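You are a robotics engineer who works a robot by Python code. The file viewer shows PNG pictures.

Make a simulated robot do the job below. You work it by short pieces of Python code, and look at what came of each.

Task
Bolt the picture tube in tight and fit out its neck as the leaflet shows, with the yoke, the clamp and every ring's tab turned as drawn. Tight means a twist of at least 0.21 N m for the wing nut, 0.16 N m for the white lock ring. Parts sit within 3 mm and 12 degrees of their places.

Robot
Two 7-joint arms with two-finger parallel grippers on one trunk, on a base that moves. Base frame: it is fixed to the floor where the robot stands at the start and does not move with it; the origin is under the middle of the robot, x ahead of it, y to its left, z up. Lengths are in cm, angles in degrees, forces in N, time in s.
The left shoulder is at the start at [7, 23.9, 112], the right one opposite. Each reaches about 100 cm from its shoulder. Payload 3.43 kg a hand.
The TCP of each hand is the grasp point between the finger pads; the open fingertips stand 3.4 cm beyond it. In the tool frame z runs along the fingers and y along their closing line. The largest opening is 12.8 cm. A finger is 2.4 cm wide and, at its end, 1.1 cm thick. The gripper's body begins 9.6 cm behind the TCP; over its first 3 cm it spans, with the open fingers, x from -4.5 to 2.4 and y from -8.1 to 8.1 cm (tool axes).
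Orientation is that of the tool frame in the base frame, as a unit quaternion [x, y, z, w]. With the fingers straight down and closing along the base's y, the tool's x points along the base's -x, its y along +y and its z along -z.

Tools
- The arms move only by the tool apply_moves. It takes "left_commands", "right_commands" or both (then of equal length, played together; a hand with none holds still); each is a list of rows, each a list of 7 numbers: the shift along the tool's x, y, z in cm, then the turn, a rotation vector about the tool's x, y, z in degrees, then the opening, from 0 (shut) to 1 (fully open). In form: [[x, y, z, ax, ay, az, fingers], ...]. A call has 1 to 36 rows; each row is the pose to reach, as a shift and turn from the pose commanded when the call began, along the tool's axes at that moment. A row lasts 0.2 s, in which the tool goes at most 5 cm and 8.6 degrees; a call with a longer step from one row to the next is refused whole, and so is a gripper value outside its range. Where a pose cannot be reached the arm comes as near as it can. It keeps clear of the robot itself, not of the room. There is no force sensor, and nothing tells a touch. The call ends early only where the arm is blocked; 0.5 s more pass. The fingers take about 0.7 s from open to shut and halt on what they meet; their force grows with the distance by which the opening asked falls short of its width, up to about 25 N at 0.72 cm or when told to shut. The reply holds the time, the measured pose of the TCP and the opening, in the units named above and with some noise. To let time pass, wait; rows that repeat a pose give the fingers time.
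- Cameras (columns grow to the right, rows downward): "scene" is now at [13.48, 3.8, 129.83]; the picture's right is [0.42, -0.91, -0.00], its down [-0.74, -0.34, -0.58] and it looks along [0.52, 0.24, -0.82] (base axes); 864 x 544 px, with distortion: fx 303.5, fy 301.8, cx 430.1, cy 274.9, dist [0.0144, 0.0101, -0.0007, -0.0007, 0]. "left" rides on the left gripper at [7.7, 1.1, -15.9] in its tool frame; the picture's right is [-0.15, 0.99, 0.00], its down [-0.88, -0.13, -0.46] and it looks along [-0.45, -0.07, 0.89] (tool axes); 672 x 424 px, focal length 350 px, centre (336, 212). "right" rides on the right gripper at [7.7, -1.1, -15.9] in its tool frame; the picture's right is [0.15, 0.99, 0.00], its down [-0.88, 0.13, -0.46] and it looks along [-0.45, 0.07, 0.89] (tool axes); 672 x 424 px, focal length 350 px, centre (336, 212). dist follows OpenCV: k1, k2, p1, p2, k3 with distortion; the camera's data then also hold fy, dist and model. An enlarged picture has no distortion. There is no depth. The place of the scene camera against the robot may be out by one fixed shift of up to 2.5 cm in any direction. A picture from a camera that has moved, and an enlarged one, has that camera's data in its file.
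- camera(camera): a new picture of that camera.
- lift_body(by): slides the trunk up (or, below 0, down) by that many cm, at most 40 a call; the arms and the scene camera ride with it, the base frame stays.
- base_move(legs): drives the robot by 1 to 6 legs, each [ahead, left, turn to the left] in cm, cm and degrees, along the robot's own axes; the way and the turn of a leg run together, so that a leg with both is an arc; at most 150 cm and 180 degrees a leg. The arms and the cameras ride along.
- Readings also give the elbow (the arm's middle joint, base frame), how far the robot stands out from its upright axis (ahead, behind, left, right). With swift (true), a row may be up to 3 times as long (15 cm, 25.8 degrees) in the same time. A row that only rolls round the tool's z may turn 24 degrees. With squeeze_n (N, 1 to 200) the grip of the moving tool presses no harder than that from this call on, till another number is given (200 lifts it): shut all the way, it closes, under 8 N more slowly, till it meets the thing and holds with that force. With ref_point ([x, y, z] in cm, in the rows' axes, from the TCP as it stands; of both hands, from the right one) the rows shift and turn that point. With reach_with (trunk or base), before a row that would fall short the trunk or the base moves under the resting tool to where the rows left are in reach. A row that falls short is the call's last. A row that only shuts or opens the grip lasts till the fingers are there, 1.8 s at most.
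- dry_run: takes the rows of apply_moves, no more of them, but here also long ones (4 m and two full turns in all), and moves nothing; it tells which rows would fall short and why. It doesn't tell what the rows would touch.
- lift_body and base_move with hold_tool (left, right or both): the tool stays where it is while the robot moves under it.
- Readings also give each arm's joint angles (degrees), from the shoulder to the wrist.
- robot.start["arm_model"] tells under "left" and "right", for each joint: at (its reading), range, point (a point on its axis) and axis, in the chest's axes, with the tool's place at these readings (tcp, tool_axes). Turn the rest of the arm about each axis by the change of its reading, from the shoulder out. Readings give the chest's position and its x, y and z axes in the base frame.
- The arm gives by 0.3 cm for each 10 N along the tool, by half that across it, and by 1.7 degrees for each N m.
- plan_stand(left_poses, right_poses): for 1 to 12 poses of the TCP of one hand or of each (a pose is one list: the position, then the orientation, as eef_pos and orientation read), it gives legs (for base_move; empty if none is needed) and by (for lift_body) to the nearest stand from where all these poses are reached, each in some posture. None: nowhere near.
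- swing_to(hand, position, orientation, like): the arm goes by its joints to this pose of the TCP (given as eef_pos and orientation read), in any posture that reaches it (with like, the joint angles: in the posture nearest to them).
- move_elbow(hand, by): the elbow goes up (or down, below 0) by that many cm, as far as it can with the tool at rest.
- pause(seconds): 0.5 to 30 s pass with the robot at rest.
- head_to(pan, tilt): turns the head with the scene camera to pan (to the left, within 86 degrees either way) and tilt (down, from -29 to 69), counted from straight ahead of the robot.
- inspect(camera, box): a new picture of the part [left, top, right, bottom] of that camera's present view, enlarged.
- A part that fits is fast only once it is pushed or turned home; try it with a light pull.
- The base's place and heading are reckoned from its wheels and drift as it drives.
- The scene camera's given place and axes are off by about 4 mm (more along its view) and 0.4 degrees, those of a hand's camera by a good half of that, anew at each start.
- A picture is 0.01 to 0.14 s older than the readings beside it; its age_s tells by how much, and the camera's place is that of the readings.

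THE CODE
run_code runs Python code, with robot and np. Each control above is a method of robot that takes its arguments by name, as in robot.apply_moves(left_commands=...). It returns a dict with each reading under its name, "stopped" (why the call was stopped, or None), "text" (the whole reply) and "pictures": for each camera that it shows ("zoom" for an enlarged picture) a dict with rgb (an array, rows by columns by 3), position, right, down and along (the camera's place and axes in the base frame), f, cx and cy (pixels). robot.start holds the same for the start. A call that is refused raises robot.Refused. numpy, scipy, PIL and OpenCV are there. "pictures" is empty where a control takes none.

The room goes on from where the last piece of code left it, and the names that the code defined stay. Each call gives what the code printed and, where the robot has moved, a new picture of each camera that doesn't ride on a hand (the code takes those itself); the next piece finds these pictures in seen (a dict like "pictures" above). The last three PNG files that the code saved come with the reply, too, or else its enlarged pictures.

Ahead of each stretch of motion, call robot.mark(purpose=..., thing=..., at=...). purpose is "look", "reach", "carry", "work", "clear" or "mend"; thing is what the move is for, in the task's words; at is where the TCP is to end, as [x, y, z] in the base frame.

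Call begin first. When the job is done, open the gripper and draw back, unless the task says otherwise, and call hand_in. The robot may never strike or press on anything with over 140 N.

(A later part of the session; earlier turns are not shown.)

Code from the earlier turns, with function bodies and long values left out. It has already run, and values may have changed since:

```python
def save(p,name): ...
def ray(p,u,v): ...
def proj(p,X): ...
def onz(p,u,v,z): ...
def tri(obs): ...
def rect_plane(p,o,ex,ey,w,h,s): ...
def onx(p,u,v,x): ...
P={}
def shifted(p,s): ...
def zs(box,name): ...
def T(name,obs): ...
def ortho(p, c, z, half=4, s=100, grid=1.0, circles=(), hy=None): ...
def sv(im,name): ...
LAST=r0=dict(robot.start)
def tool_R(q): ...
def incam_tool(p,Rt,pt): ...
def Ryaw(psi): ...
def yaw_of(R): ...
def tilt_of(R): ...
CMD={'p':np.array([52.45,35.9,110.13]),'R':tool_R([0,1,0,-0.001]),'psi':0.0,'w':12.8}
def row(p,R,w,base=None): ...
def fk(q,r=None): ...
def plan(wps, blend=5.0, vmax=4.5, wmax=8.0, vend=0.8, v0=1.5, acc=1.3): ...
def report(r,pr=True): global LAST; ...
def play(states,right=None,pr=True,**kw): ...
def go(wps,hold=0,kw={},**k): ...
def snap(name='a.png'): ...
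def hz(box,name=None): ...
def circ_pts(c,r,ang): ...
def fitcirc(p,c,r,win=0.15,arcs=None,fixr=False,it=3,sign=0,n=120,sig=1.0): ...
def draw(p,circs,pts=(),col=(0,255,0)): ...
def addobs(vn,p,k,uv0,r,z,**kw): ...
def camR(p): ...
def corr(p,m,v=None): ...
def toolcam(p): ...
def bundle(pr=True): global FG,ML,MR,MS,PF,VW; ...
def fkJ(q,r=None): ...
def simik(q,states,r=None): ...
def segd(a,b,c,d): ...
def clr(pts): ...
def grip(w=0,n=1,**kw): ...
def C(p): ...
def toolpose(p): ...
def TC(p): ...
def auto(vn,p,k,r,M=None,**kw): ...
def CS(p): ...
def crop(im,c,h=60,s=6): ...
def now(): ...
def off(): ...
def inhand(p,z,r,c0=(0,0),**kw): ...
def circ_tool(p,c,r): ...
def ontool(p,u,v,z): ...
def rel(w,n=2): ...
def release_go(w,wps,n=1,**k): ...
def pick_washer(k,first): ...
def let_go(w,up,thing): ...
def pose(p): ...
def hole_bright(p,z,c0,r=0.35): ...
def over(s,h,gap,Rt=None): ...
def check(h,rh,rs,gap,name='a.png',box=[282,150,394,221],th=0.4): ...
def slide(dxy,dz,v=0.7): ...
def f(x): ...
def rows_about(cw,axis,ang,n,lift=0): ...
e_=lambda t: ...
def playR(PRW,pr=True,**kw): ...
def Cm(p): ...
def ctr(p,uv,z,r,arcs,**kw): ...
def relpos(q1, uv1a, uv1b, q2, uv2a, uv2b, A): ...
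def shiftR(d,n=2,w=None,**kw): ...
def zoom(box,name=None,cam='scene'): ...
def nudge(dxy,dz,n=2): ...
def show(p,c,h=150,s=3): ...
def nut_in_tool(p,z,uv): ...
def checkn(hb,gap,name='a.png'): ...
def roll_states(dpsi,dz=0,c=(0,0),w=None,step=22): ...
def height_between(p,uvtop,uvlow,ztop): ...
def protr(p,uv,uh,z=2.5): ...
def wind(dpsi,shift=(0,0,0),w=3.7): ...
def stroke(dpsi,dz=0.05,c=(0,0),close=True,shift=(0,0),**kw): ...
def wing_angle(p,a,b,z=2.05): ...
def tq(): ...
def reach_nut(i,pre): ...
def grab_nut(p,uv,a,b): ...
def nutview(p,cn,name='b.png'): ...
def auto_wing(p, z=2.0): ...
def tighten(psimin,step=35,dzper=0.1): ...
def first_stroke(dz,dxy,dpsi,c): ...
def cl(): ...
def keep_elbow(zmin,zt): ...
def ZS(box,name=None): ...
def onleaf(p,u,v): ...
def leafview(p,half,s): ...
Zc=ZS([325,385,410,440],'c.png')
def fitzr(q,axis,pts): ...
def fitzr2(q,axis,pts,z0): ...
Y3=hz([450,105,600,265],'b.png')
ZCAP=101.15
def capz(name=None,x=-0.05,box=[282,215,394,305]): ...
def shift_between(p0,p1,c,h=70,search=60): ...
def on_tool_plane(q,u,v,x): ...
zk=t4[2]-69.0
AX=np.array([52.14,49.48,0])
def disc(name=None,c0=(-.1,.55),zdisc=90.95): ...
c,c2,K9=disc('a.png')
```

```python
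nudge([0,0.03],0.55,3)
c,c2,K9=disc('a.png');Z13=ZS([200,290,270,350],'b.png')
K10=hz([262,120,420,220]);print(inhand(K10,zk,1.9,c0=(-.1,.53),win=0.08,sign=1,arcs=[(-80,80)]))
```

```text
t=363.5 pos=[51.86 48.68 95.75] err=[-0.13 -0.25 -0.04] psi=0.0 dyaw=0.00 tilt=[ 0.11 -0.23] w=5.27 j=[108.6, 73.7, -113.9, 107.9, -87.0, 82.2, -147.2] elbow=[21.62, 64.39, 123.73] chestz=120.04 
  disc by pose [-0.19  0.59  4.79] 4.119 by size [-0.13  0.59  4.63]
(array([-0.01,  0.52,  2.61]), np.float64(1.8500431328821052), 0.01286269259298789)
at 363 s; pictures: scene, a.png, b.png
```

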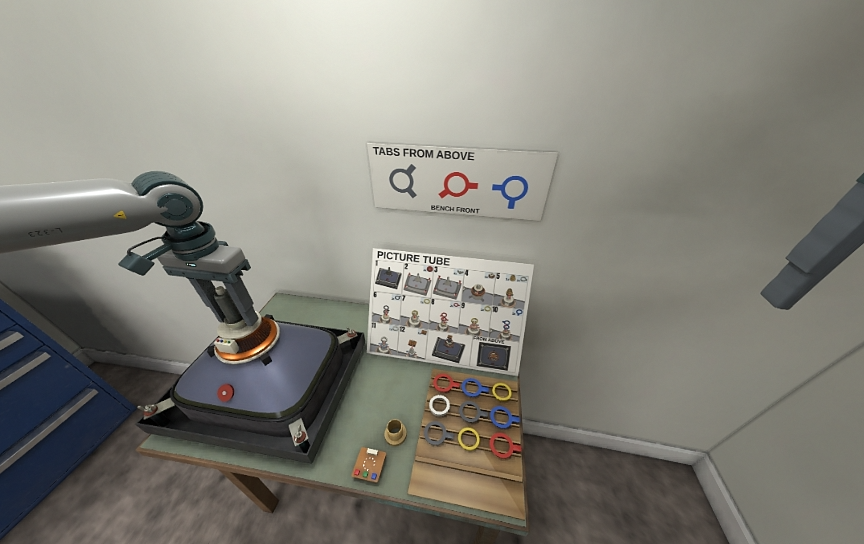

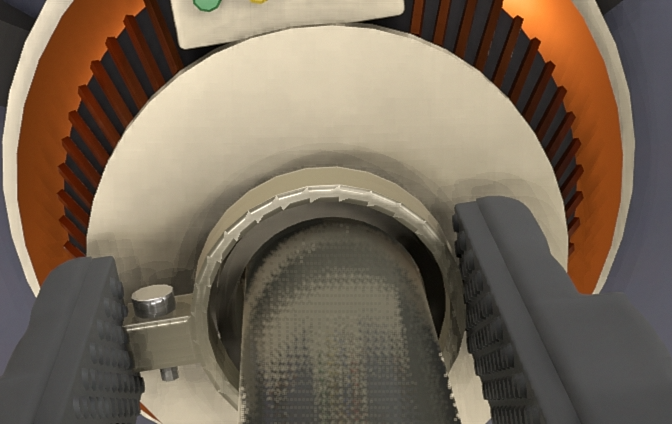

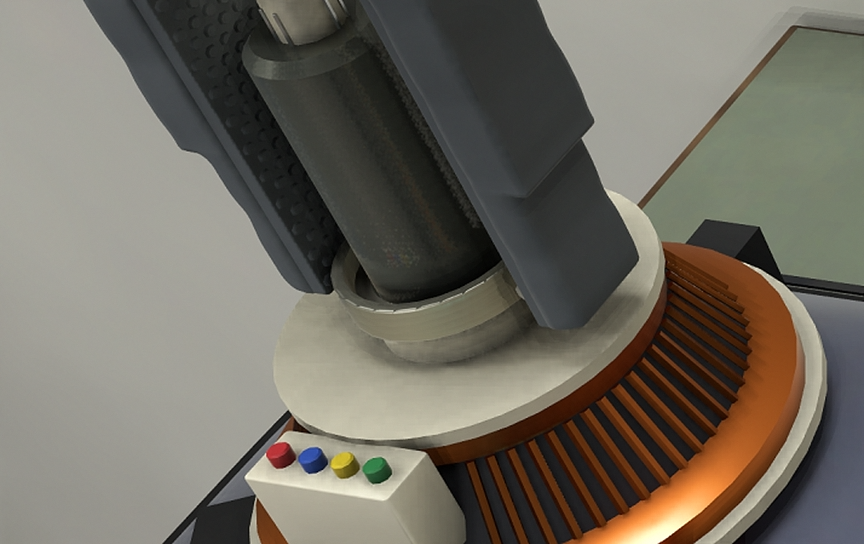

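```python
nudge([0,0.02],1.4,4)
c,c2,K9=disc('a.png');Z14=ZS([200,290,270,350],'b.png')
```

```text
t=364.6 pos=[51.78 48.83 94.54] err=[-0.21 -0.12  0.15] psi=0.0 dyaw=0.00 tilt=[ 0.23 -0.11] w=5.27 j=[107.1, 73.5, -114.2, 107.6, -87.9, 80.8, -147.2] elbow=[22.03, 64.1, 123.47] chestz=120.1 
  disc by pose [-0.1   0.59  3.64] 4.115 by size [-0.05  0.59  3.51]
at 365 s; pictures: scene, a.png, b.png
```

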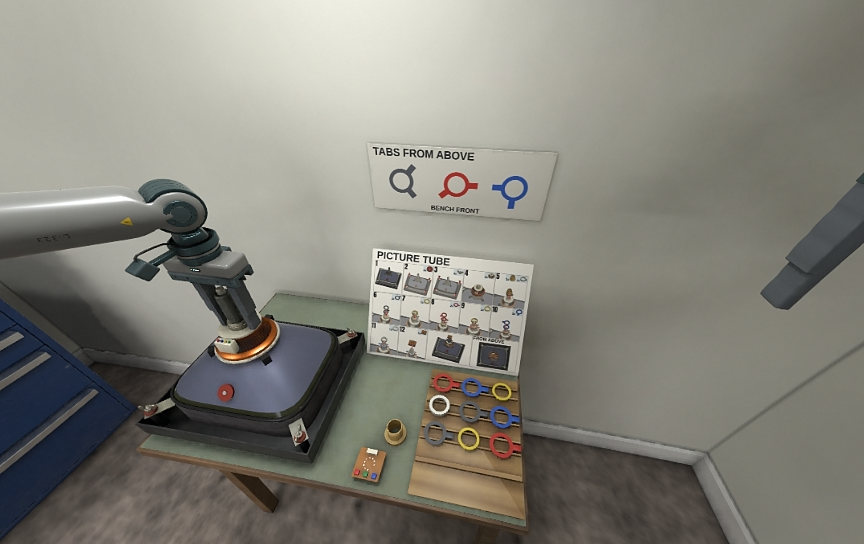

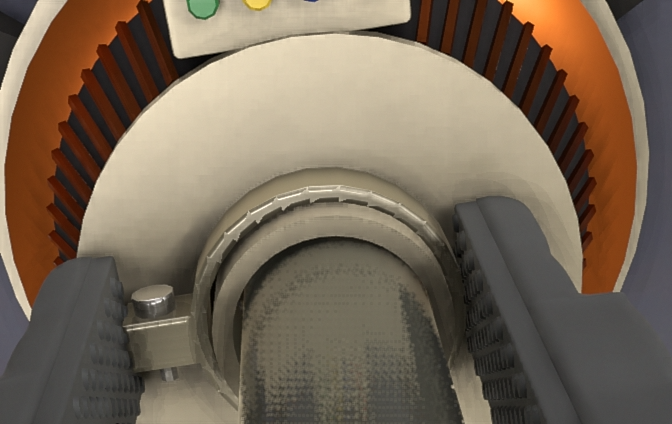

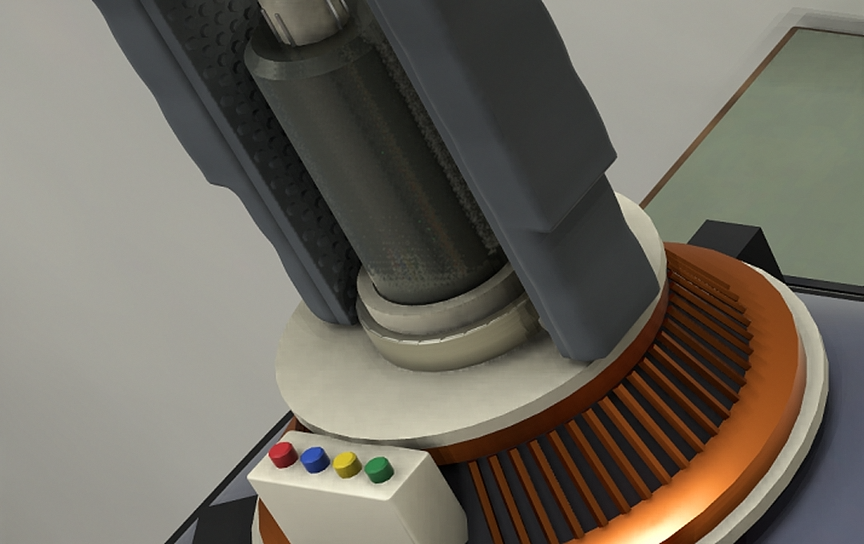

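```python
robot.mark(purpose='clear',thing='clamp',at=[52,49,106])
play([np.r_[CMD['p']+[0,0,0.3],0,0],np.r_[CMD['p']+[0,0,0.3],0,6.3]])
robot.mark(purpose='reach',thing='sleeve',at=[45.0,14.95,72.4])
go([(CMD['p']+[0,0,14.5],0,6.3),([48,32,103],30,5.0),([45.1,15.05,84],53,5.0),([45.12,15.05,76.6],53,5.0,1.8)],blend=3.5,vend=0.5,wmax=8.4)
V1=hz([262,110,420,210],'a.png');t,Rt=pose(V1);print(t)
q=Cm(V1);c,rr,e=fitcirc(q,[45.0,14.95,71.85],1.51,win=0.2,sign=1);print(c,rr,e)
print(tri([(q,*proj(q,c)),(Cm(Y3),306,147),(Zc,666,224)]))
c1,r1,e=fitcirc(q,[c[0],c[1],68.87],2.42,win=0.15,arcs=[(150,320)]);print(c1,r1,e)
sv(draw(q,[(c,rr),(c,1.71),(c1,r1)]),'b.png');Z15=ZS([200,290,290,365],'c.png')
```

```text
t=365.3 pos=[51.78 48.84 94.43] err=[-0.21 -0.11 -0.26] psi=0.0 dyaw=0.00 tilt=[ 0.23 -0.11] w=6.26 j=[107.1, 73.6, -114.0, 107.9, -88.0, 80.9, -147.0] elbow=[21.79, 64.18, 123.11] chestz=120.1 
t=370.1 pos=[45.1  14.86 76.4 ] err=[-0.02 -0.19 -0.2 ] psi=53.0 dyaw=-0.28 tilt=[0.1  0.05] w=5.07 j=[85.9, 33.3, -120.3, 122.2, -112.1, 65.1, -32.3] elbow=[44.17, 45.15, 115.57] chestz=119.68 
[45.07 14.91 76.45]
[44.98 14.96 71.85] 1.5081765486228333 0.0027335437301537757
(array([44.97, 14.9 , 71.97]), [array([-2. , -0.1]), array([-0.8,  2.3]), array([1.6, 1. ])])
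[44.98 14.96 68.87] 2.4558661622431104 0.004687480729968385
at 370 s; pictures: scene, a.png, b.png, c.png
```

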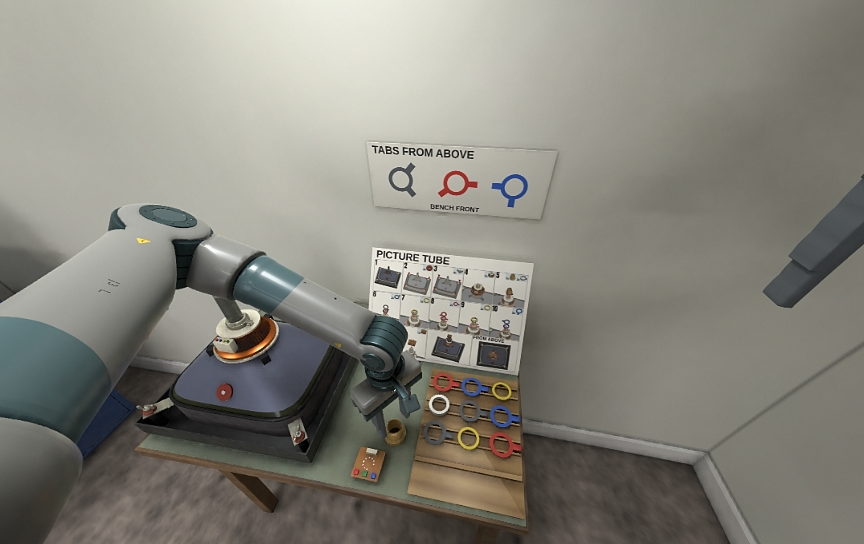

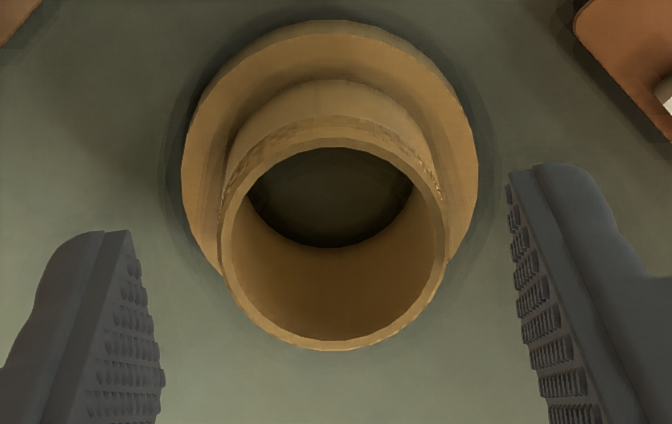

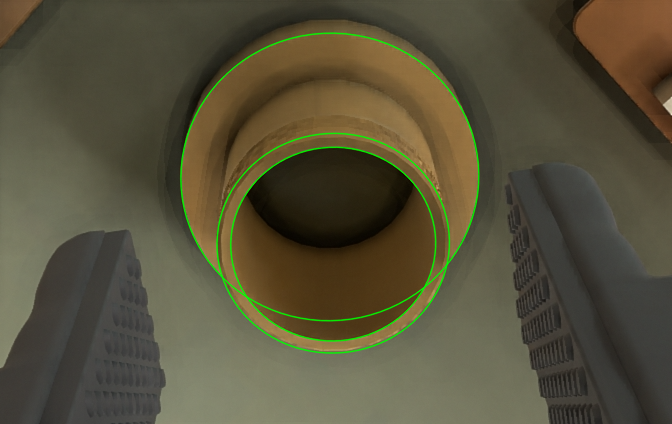

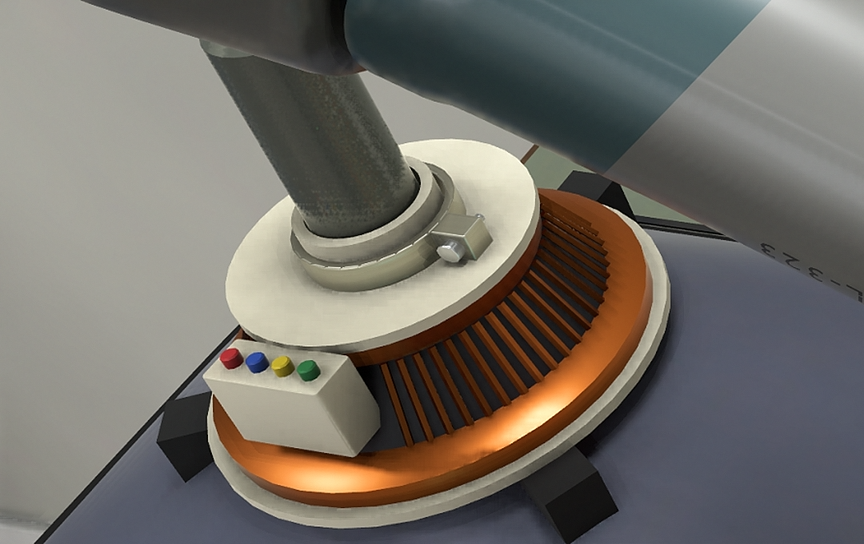

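```python
tg=CMD['p']+np.r_[(c-t)[:2],72.55-t[2]]
st=list(plan([(tg,53,5.0)],vmax=1.3,v0=0.8,vend=0.35));st+=[st[-1],np.r_[st[-1][:4],0]]
play(st,squeeze_n=22)
V2=hz([262,130,420,230]);t4=pose(V2)[0];zs_=t4[2]-71.9
hs=inhand(V2,zs_,1.51,win=0.15,sign=1);print(t4,hs)
assert 3.1<LAST['left_width']<3.5
tg=AX+[-0.03,0,0]-Ryaw(53)@np.r_[hs[0][:2],0]
robot.mark(purpose='carry',thing='sleeve onto the neck',at=[52,49.4,97])
go([(CMD['p']+[0,0,12],53,0),([47.5,31,104],53,0),([tg[0]-1,tg[1]-4,108.5],53,0),([tg[0],tg[1],108],53,0),([tg[0],tg[1],105.1],53,0,1.3)],blend=5,vend=0.4)
V3=hz([262,130,420,230],'a.png');t,Rt=pose(V3);print(t,inhand(V3,zs_,1.51,win=0.1,sign=1));Z16=ZS([185,262,255,315],'b.png')
```

```text
t=371.9 pos=[45.12 14.94 72.57] err=[ 0.08 -0.16 -0.13] psi=53.0 dyaw=-0.28 tilt=[-0.2   0.15] w=3.31 j=[81.8, 32.2, -121.7, 118.4, -115.7, 63.0, -32.7] elbow=[44.32, 44.38, 112.88] chestz=119.94 
[45.07 14.99 72.67] (array([-0.01,  0.  ,  0.77]), np.float64(1.5106215951442987), 0.003949943916755072)
t=376.4 pos=[ 51.84  49.32 105.06] err=[-0.27 -0.15 -0.04] psi=53.0 dyaw=-0.13 tilt=[ 0.15 -0.05] w=3.31 j=[117.8, 73.2, -111.0, 105.8, -81.2, 93.2, -95.7] elbow=[20.84, 64.08, 126.56] chestz=120.06 
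[ 51.84  49.33 105.05] (array([-0.02,  0.  ,  0.77]), np.float64(1.5117775954552177), 0.003473675030445822)
at 376 s; pictures: scene, a.png, b.png
```

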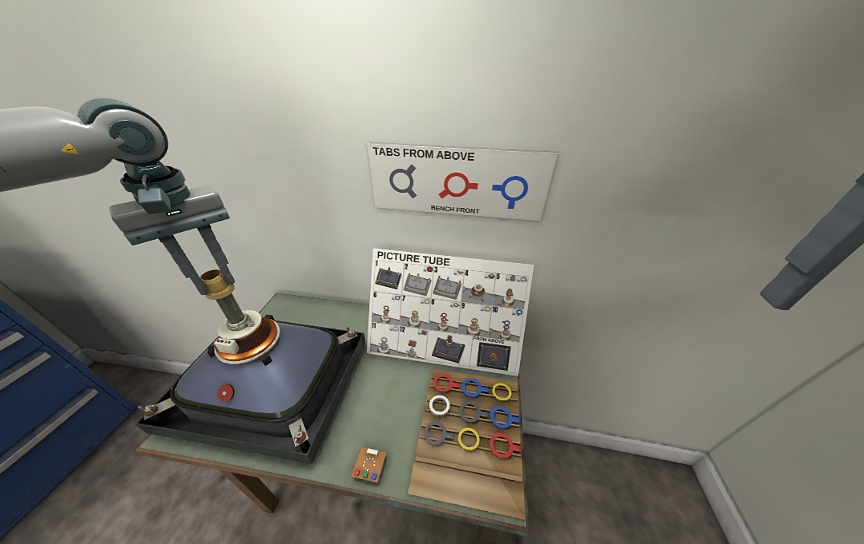

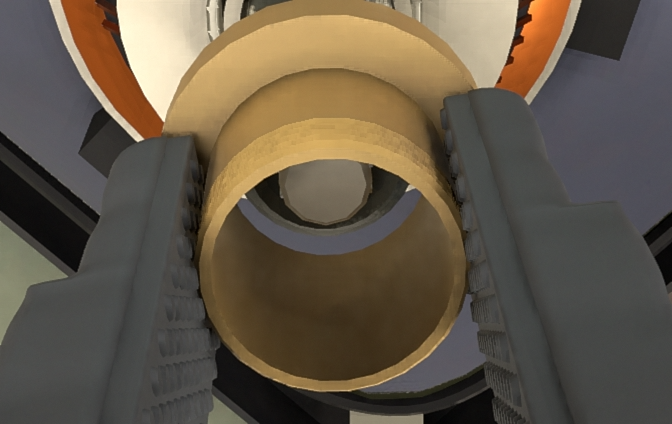

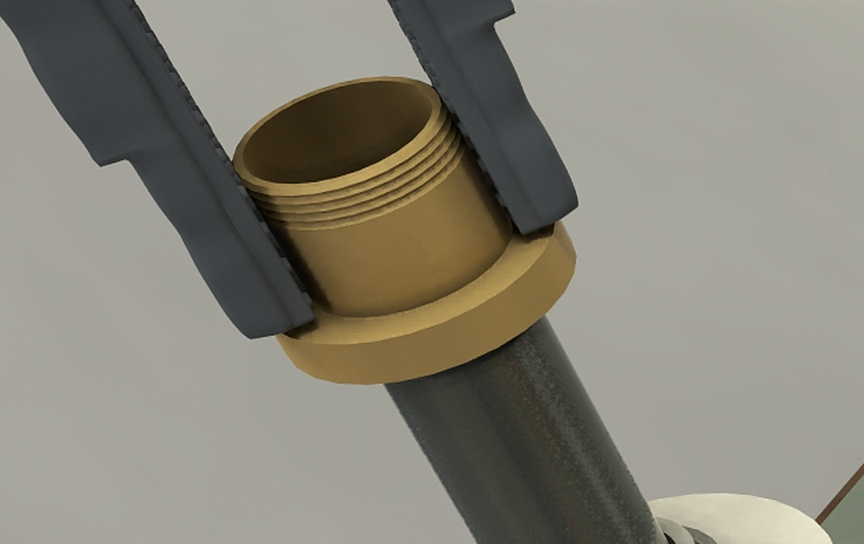

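```python
z=t[2]-ZCAP
cc=inhand(V3,z,0.59,c0=ontool(V3,324,183,z)[:2],win=0.05,arcs=[(80,280)],fixr=True);print(cc)
sh=inhand(V3,z+1.46,1.46,c0=cc[0][:2],win=0.12,arcs=[(125,235)],fixr=True);print(sh)
bo=inhand(V3,zs_+3.9,1.51,c0=(0,0),win=0.12,arcs=[(125,235)],fixr=True);print(bo)
sv(draw(TC(V3),[(cc[0],cc[1]),(sh[0],1.46),(bo[0],1.51)]),'a.png')
```

```text
(array([-0.06, -0.07,  3.9 ]), 0.59, 0.012990496338009527)
(array([ 0.01, -0.04,  5.36]), 1.46, 0.004824937398778761)
(array([0.04, 0.  , 4.67]), 1.51, 0.0019785904568305757)
at 376 s; pictures: a.png
```

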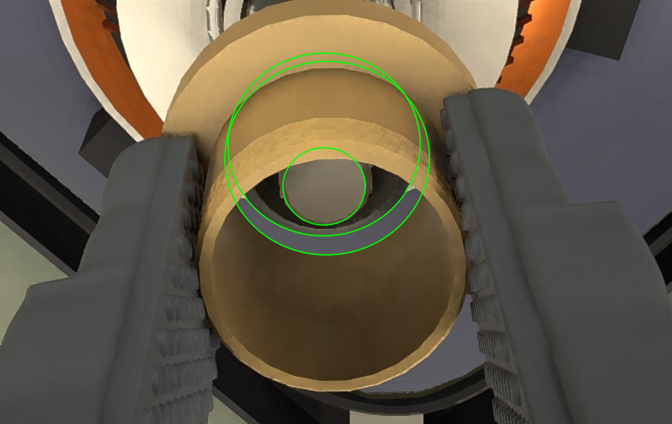

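```python
p1=CMD['p']+CMD['R']@[-0.02,-0.04,0]
go([(p1+[0,0,-0.15],53,0,0.35),(p1+[0,0,-1.5],53,0,0.5),(p1+[0,0,-3.0],53,0,0.8)],blend=0.05,v0=0.35,vend=0.8)
e=LAST['left_eef_pos'][2]-CMD['p'][2];print(e)
if e<0.15:
    go([(p1+[0,0,-7.0],53,0,1.2)],v0=0.8,vend=0.35)
V4=hz([262,130,420,280],'a.png');print(pose(V4)[0]);Z17=ZS([195,285,275,350],'b.png')
```

```text
t=378.0 pos=[ 51.85  49.41 101.98] err=[-0.3  -0.05 -0.12] psi=53.0 dyaw=-0.13 tilt=[0.31 0.15] w=3.31 j=[118.1, 73.2, -115.4, 106.6, -82.5, 89.0, -95.5] elbow=[21.2, 64.32, 125.8] chestz=119.72 
-0.11999999999999034
t=379.3 pos=[51.99 49.45 97.89] err=[-0.16 -0.01 -0.21] psi=53.0 dyaw=-0.13 tilt=[0.21 0.1 ] w=3.31 j=[113.6, 73.5, -116.3, 106.9, -85.0, 84.4, -95.4] elbow=[21.32, 64.3, 124.53] chestz=119.73 
[52.   49.4  97.92]
at 379 s; pictures: scene, a.png, b.png
```

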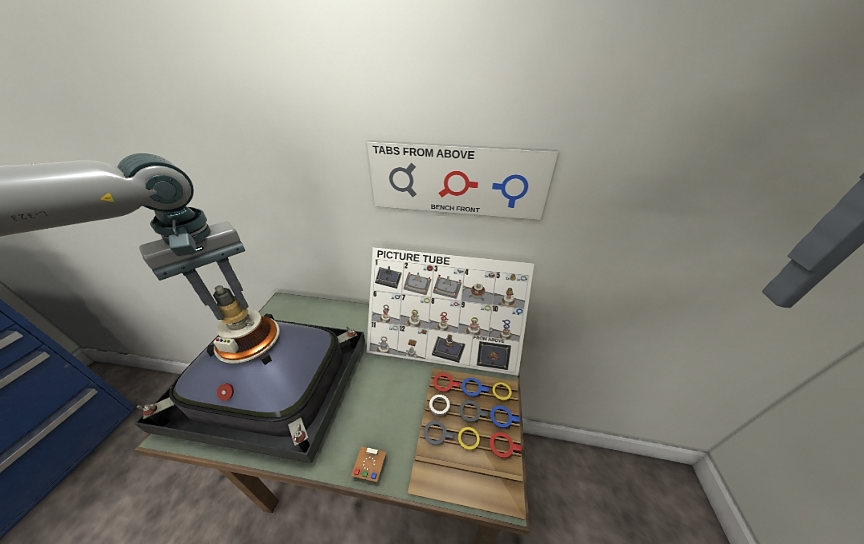

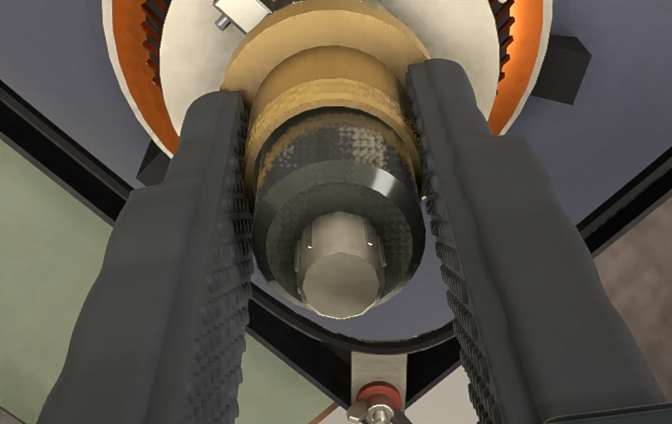

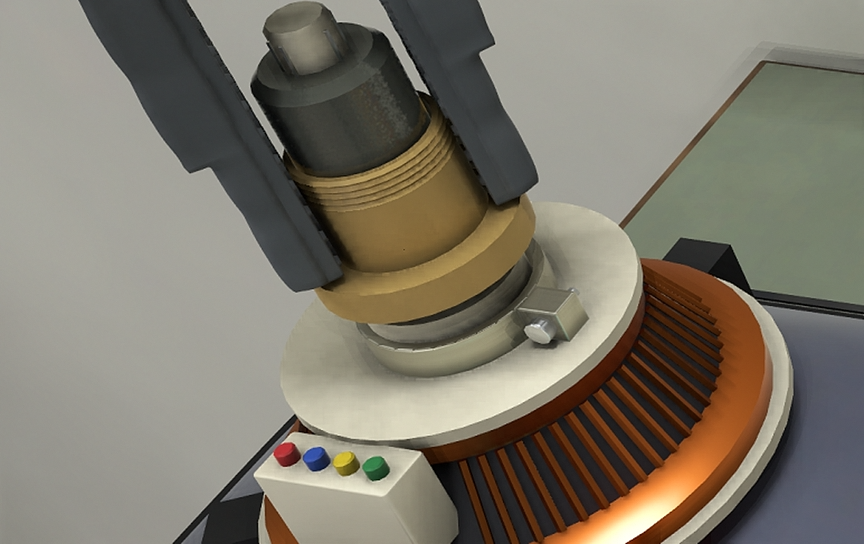

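```python
def look2(nm='b.png'):
    p=hz([282,190,394,280]);z=ZS([195,285,275,350],nm);return p,z
pa,za=look2()
def rep(pa,za,pb,zb,cc=(352,250),sc=(390,300)):
    q=TC(pa);zz=pose(pa)[0][2]-ZCAP;k=(proj(q,[0,0,zz-.5])-proj(q,[0,0,zz+.5]))[1]
    s=shift_between(pa,pb,proj(q,[0,0,zz]),45,90);print('  hand went down',round(s[0][1]/k,2),s,' part shift',shift_between(za,zb,sc,22,40),' ref',shift_between(za,zb,(330,462),30,10))
nudge([0,0],0.7,3);pb,zb=look2('a.png');rep(pa,za,pb,zb)
nudge([0,0],0.5,3);pc,zc_=look2('b.png');rep(pb,zb,pc,zc_,sc=(398,318))
```

```text
t=380.2 pos=[51.9  49.37 97.38] err=[-0.25 -0.09 -0.02] psi=53.0 dyaw=-0.13 tilt=[0.26 0.26] w=3.31 j=[112.9, 73.4, -116.4, 107.0, -85.5, 83.8, -95.2] elbow=[21.25, 64.12, 124.38] chestz=119.73 
  hand went down 0.6 (array([ 3, 34]), 0.81)  part shift (array([ 8, 16]), 0.94)  ref (array([2, 0]), 0.98)
t=381.1 pos=[51.92 49.43 97.23] err=[-0.23 -0.03  0.33] psi=53.0 dyaw=-0.18 tilt=[0.26 0.26] w=3.31 j=[112.6, 73.3, -116.4, 106.8, -85.6, 83.7, -95.3] elbow=[21.56, 64.36, 124.58] chestz=119.89 
  hand went down 0.05 (array([-5,  3]), 0.98)  part shift (array([3, 2]), 0.96)  ref (array([ 3, -1]), 0.99)
at 381 s; pictures: scene, a.png, b.png
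```

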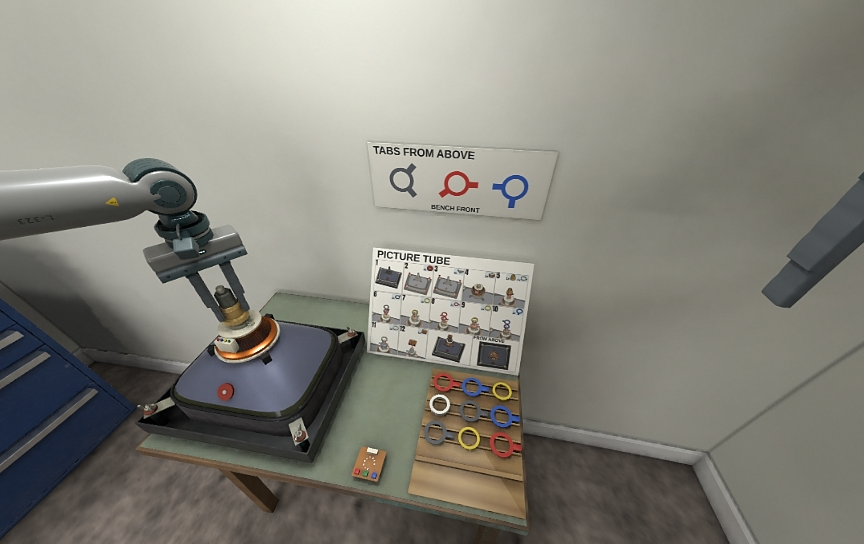

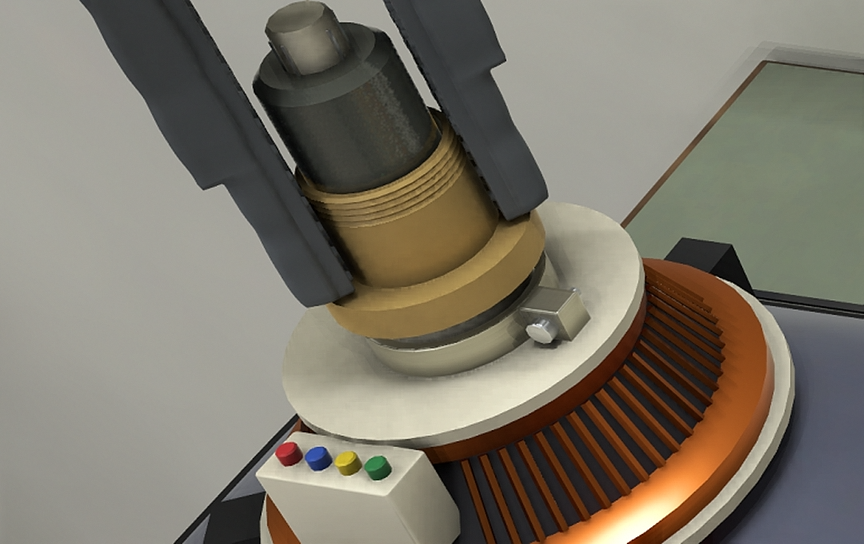

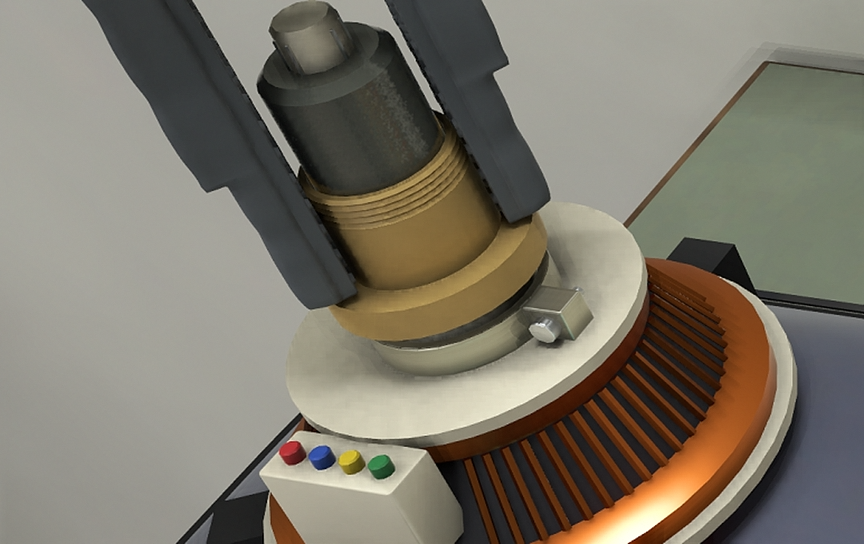

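```python
robot.mark(purpose='work',thing='sleeve, light pull',at=list(CMD['p']+[0,0,.4]))
nudge([0,0],-0.8,3);pd,zd_=look2('a.png');rep(pc,zc_,pd,zd_,sc=(400,320))
```

```text
t=382.0 pos=[51.92 49.43 97.23] err=[-0.23 -0.03 -0.47] psi=53.0 dyaw=-0.18 tilt=[0.26 0.26] w=3.31 j=[112.7, 73.5, -116.1, 107.0, -85.6, 83.9, -95.2] elbow=[21.24, 64.13, 124.33] chestz=119.85 
  hand went down -0.02 (array([ 0, -1]), 0.98)  part shift (array([-4,  0]), 0.98)  ref (array([-6,  1]), 0.99)
at 382 s; pictures: scene, a.png
```

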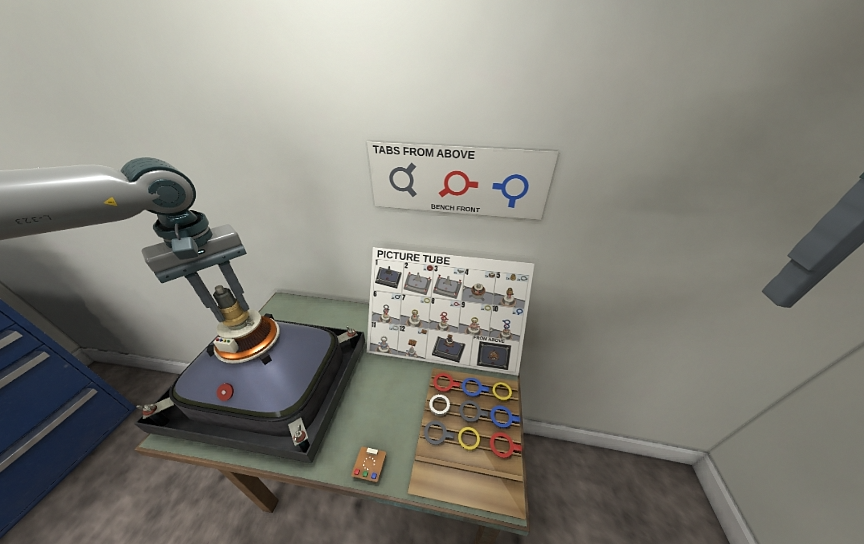

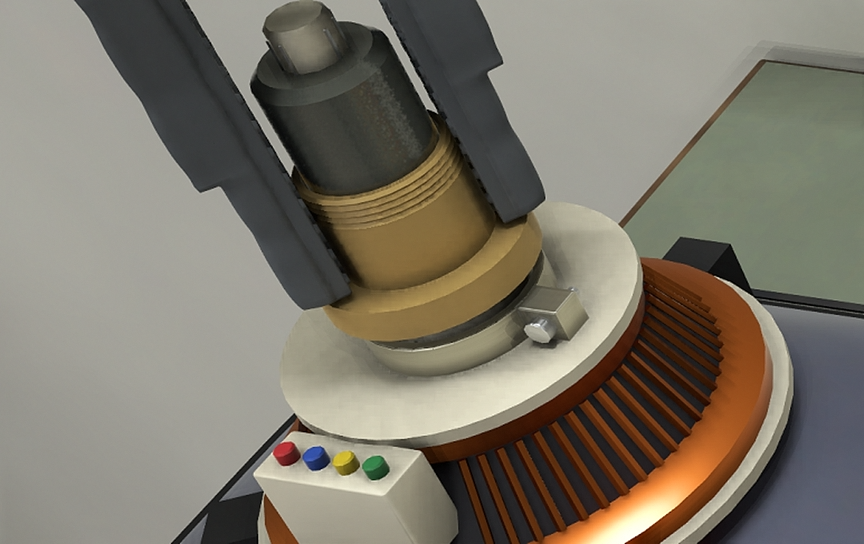

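```python
def neck_in_tool(p,c0=(0,0),pr=True):
    z=pose(p)[0][2]-ZCAP;q=TC(p);o=q['position']
    c,rr,e=inhand(p,z+1.46,1.46,c0=c0,win=0.2,arcs=[(-100,100)]);c,rr,e=inhand(p,z+1.46,rr,c0=c[:2],win=0.05,arcs=[(-100,100)])
    g,rg,e2=inhand(p,z+1.15,1.2,c0=c[:2],win=0.08,arcs=[(-100,100)])
    k,rk,e3=inhand(p,z,0.58,c0=c[:2],win=0.08)
    if pr: print('  shoulder',c,round(rr,3),round(e,3),' glass top',g,round(rg,3),round(e2,3),' cap',k,round(rk,3),round(e3,3))
    return c,g,k,(rr,rg,rk)
for p in (pa,pb,pc,pd): o=neck_in_tool(p)
sv(draw(TC(pd),[(o[0],o[3][0]),(o[1],o[3][1]),(o[2],o[3][2])]),'b.png')
robot.mark(purpose='clear',thing='sleeve',at=[52,49.4,106])
play([np.r_[CMD['p']+[0,0,-0.25],53,0],np.r_[CMD['p']+[0,0,-0.25],53,4.6]])
V5=hz([262,130,420,280]);Z18=ZS([195,285,275,350],'c.png')
RP={k:P[k].copy() for k in('greyA','greyB','yelA','yelB','redA','redB','blueA','blueB')}
def reach_ring(k,psi,w,name='a.png'):
    x,y=RP[k][:2]+[0.12,0.12];ps0=CMD['psi'];f=lambda a:ps0+(psi-ps0)*a
    robot.mark(purpose='reach',thing={'g':'grey ring','y':'yellow ring','r':'red ring','b':'blue ring','w':'white lock ring'}[k[0]],at=[RP[k][0],RP[k][1],72.4])
    go([([CMD['p'][0],CMD['p'][1],108.5],ps0,CMD['w']),([50,31,102],f(.3),w),([x,y,81],psi,w),([x,y,73.9],psi,w,1.7)],blend=4,vend=0.4,wmax=8.4)
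    p=hz([250,110,430,230],name);return p
U1=reach_ring('greyA',45,5.8);print(pose(U1)[0])
```

```text
shoulder [ 0.11  0.05 -1.77] 1.425 0.007  glass top [ 0.11  0.05 -2.08] 1.176 0.002  cap [ 0.08  0.05 -3.23] 0.576 0.006
  shoulder [ 0.09  0.06 -2.31] 1.423 0.006  glass top [ 0.09  0.06 -2.62] 1.178 0.002  cap [ 0.06  0.06 -3.77] 0.576 0.007
  shoulder [ 0.11  0.02 -2.38] 1.428 0.005  glass top [ 0.12  0.02 -2.69] 1.18 0.002  cap [ 0.08  0.02 -3.84] 0.577 0.007
  shoulder [ 0.13  0.02 -2.38] 1.429 0.007  glass top [ 0.13  0.02 -2.69] 1.18 0.002  cap [ 0.1   0.02 -3.84] 0.577 0.007
t=382.9 pos=[52.12 49.37 97.29] err=[-0.03 -0.09 -0.16] psi=53.0 dyaw=-0.18 tilt=[0.26 0.26] w=4.64 j=[112.5, 73.4, -116.1, 106.9, -85.5, 83.9, -95.3] elbow=[21.55, 63.93, 124.3] chestz=119.82 
t=387.8 pos=[46.65  6.18 73.7 ] err=[-0.02 -0.09 -0.2 ] psi=45.0 dyaw=0.18 tilt=[ 0.15 -0.06] w=5.71 j=[83.2, 20.4, -119.4, 112.8, -110.3, 63.8, -35.9] elbow=[47.98, 36.23, 113.28] chestz=119.65 
[46.7   6.19 73.76]
at 388 s; pictures: scene, b.png, c.png, a.png
```

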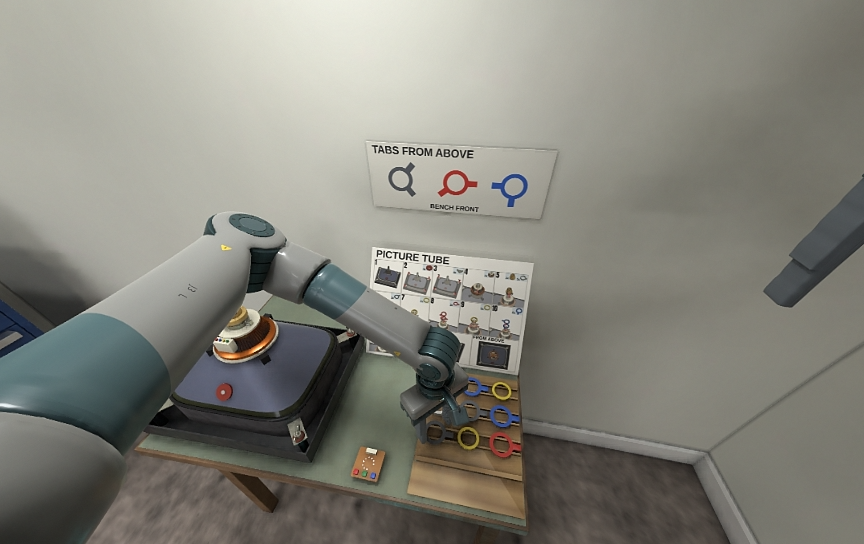

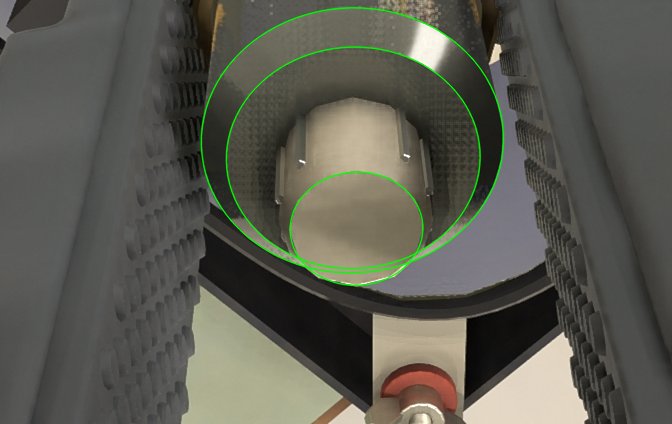

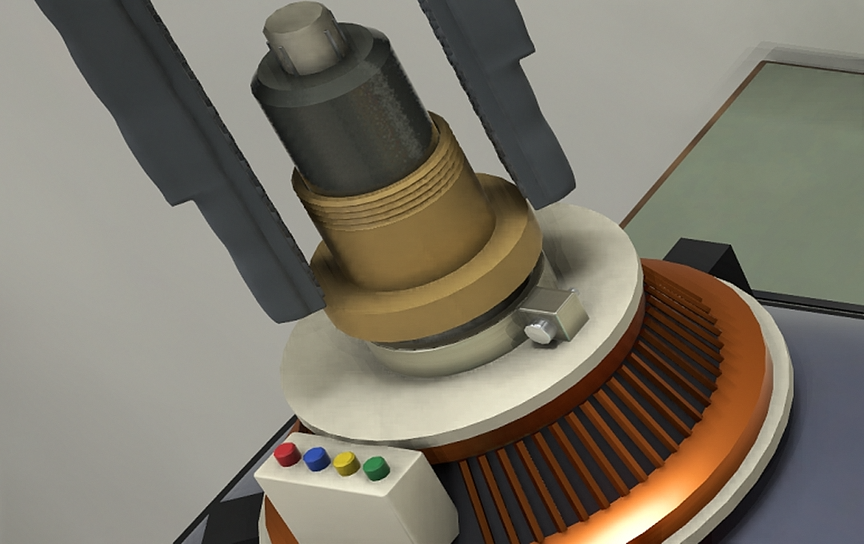

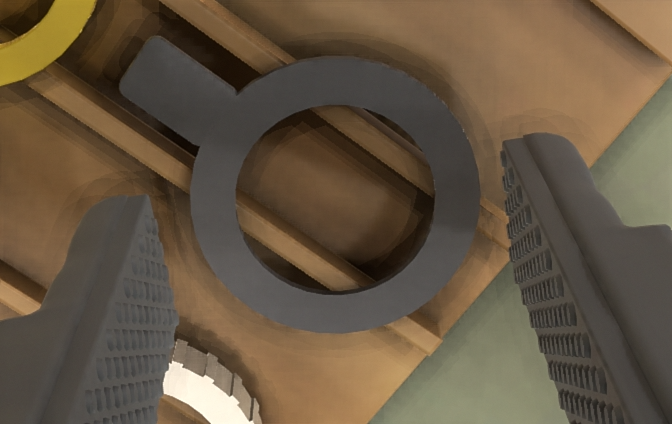

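```python
def ring_in_tool(p,z,c0=(0,0),ro=2.552,ri=1.76,tab=None,win=0.3,pr=True,arcs=None):
    o=TC(p)['position']
    if arcs is None: arcs=[(-70,70),(110,250)]
    c,rr,e=inhand(p,z,ri,c0=c0,win=win,arcs=[(-80,80)]);
    c2,r2,e2=inhand(p,z,ro,c0=c[:2],win=0.25,arcs=arcs);c2,r2,e2=inhand(p,z,r2,c0=c2[:2],win=0.05,arcs=arcs)
    cs=o+(c2-o)*ro/r2
    if pr: print('  ring outer',c2,round(r2,3),round(e2,3),'inner',c,round(rr,3),'by size',cs)
    return c2,r2,cs
t,Rt=pose(U1);z=t[2]-69.24
c,r2,cs=ring_in_tool(U1,z,c0=ontool(U1,336,198,z)[:2],arcs=[(-30,330)])
def tab_dir(p,c,a,b):
    m=(ontool(p,*a,c[2])+ontool(p,*b,c[2]))/2-c;return np.degrees(np.arctan2(m[1],m[0])),np.linalg.norm(m)
print(tab_dir(U1,c,(120,90),(158,35)))
sv(draw(TC(U1),[(c,r2),(c,1.76),(c+[0,0,.25],1.76)]),'b.png')
tg=CMD['p']+CMD['R']@[c[0],c[1],0]+[0,0,72.33-t[2]]
go([(tg,45,5.8)],vmax=0.7,v0=0.6,vend=0.25)
U2=hz([250,110,430,230],'a.png');t,Rt=pose(U2);print(t,CMD['p']);ring_in_tool(U2,t[2]-69.24,arcs=[(-30,330)]);Zr=ZS([405,405,465,460],'c.png')
```

```text
ring outer [0.12 0.07 4.52] 2.555 0.007 inner [0.11 0.07 4.52] 1.759 by size [0.13 0.07 4.5 ]
(np.float64(-44.24957476123919), np.float64(4.114386322950194))
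t=388.6 pos=[46.43  6.07 72.55] err=[-0.11 -0.17  0.08] psi=45.0 dyaw=0.18 tilt=[0.11 0.04] w=5.72 j=[82.0, 20.0, -119.8, 111.8, -111.4, 63.4, -35.8] elbow=[47.31, 36.12, 112.4] chestz=119.66 
[46.47  6.1  72.6 ] [46.54  6.24 72.47]
  ring outer [-0.02  0.01  3.36] 2.57 0.009 inner [-0.04  0.    3.36] 1.765 by size [0.03 0.02 3.22]
at 389 s; pictures: scene, b.png, a.png, c.png
```

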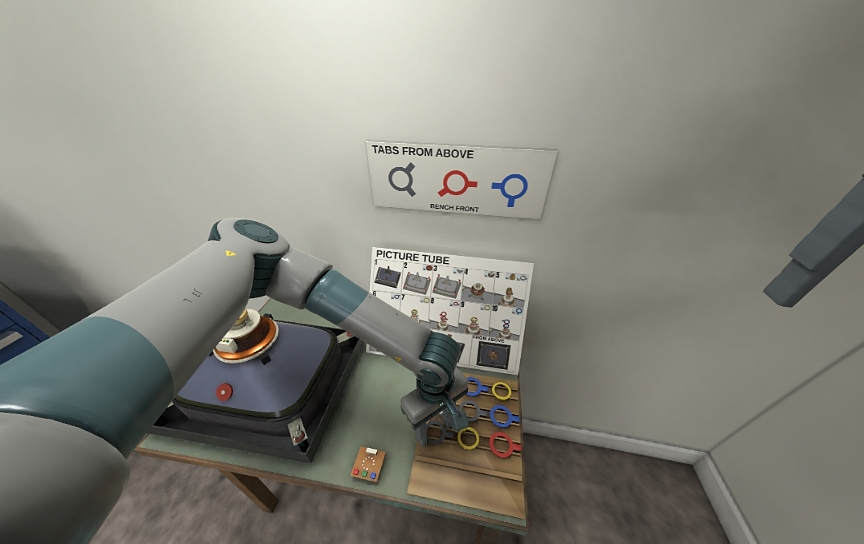

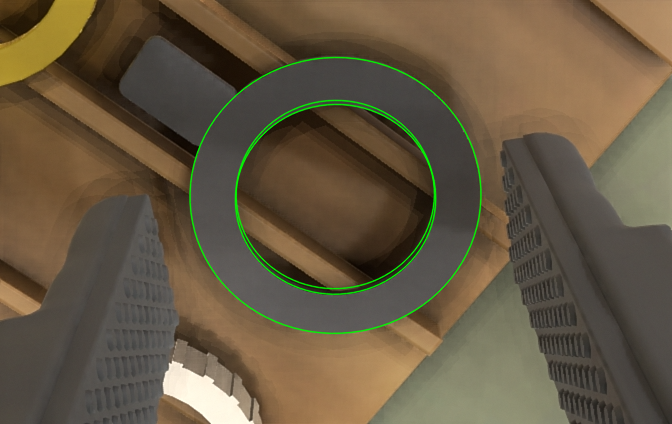

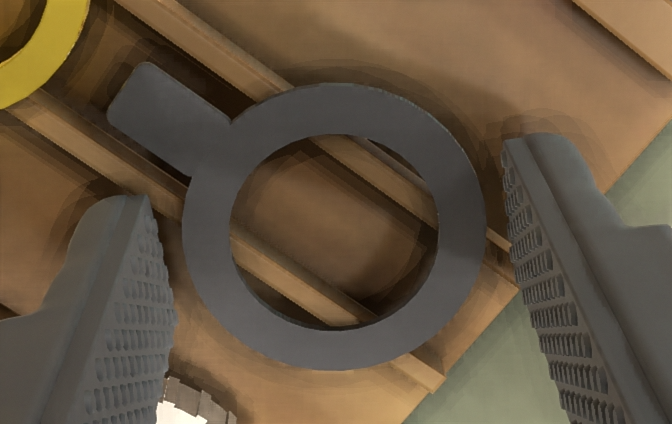

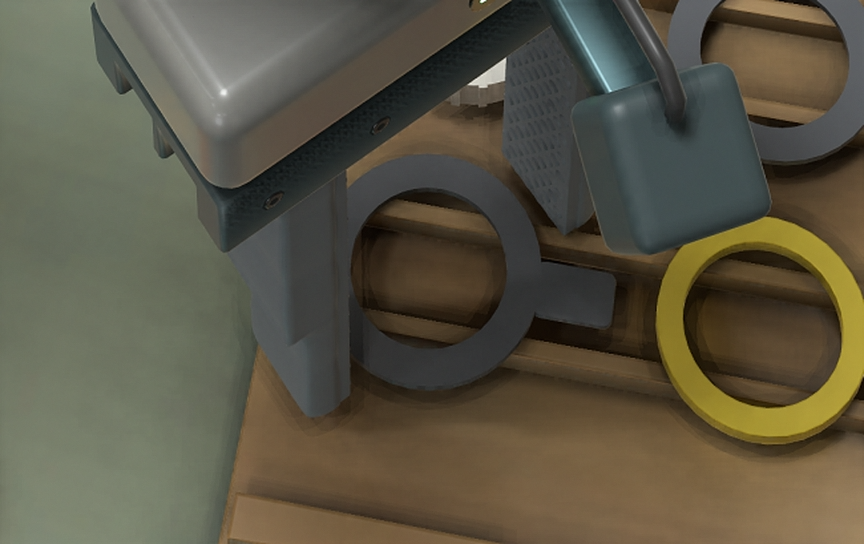

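```python
grip(0,squeeze_n=10)
U3=hz([250,110,430,230],'a.png');ring_in_tool(U3,3.2)
robot.mark(purpose='carry',thing='grey ring onto the sleeve',at=[52,49.4,97])
go([(CMD['p']+[0,0,1.6],45,0)],vmax=0.9,v0=0.5,vend=0.9)
U4=hz([250,110,430,230],'b.png');hr=ring_in_tool(U4,3.2);Zr=ZS([405,405,465,460],'c.png')
```

```text
t=389.5 pos=[46.41  6.06 72.55] err=[-0.13 -0.18  0.08] psi=45.0 dyaw=0.18 tilt=[0.11 0.04] w=4.83 j=[82.0, 19.9, -119.8, 111.7, -111.3, 63.5, -35.8] elbow=[47.65, 36.09, 112.6] chestz=119.65 
  ring outer [0.03 0.01 3.2 ] 2.552 0.007 inner [ 0.02 -0.02  3.2 ] 1.725 by size [0.03 0.01 3.2 ]
t=390.4 pos=[46.5   6.03 74.02] err=[-0.04 -0.21 -0.05] psi=45.0 dyaw=0.18 tilt=[0.11 0.04] w=4.83 j=[83.3, 20.2, -119.1, 113.0, -110.0, 64.4, -35.7] elbow=[48.07, 35.95, 113.35] chestz=119.65 
  ring outer [0.02 0.   3.2 ] 2.548 0.007 inner [-0.01  0.01  3.2 ] 1.762 by size [0.01 0.   3.23]
at 390 s; pictures: scene, a.png, b.png, c.png
```

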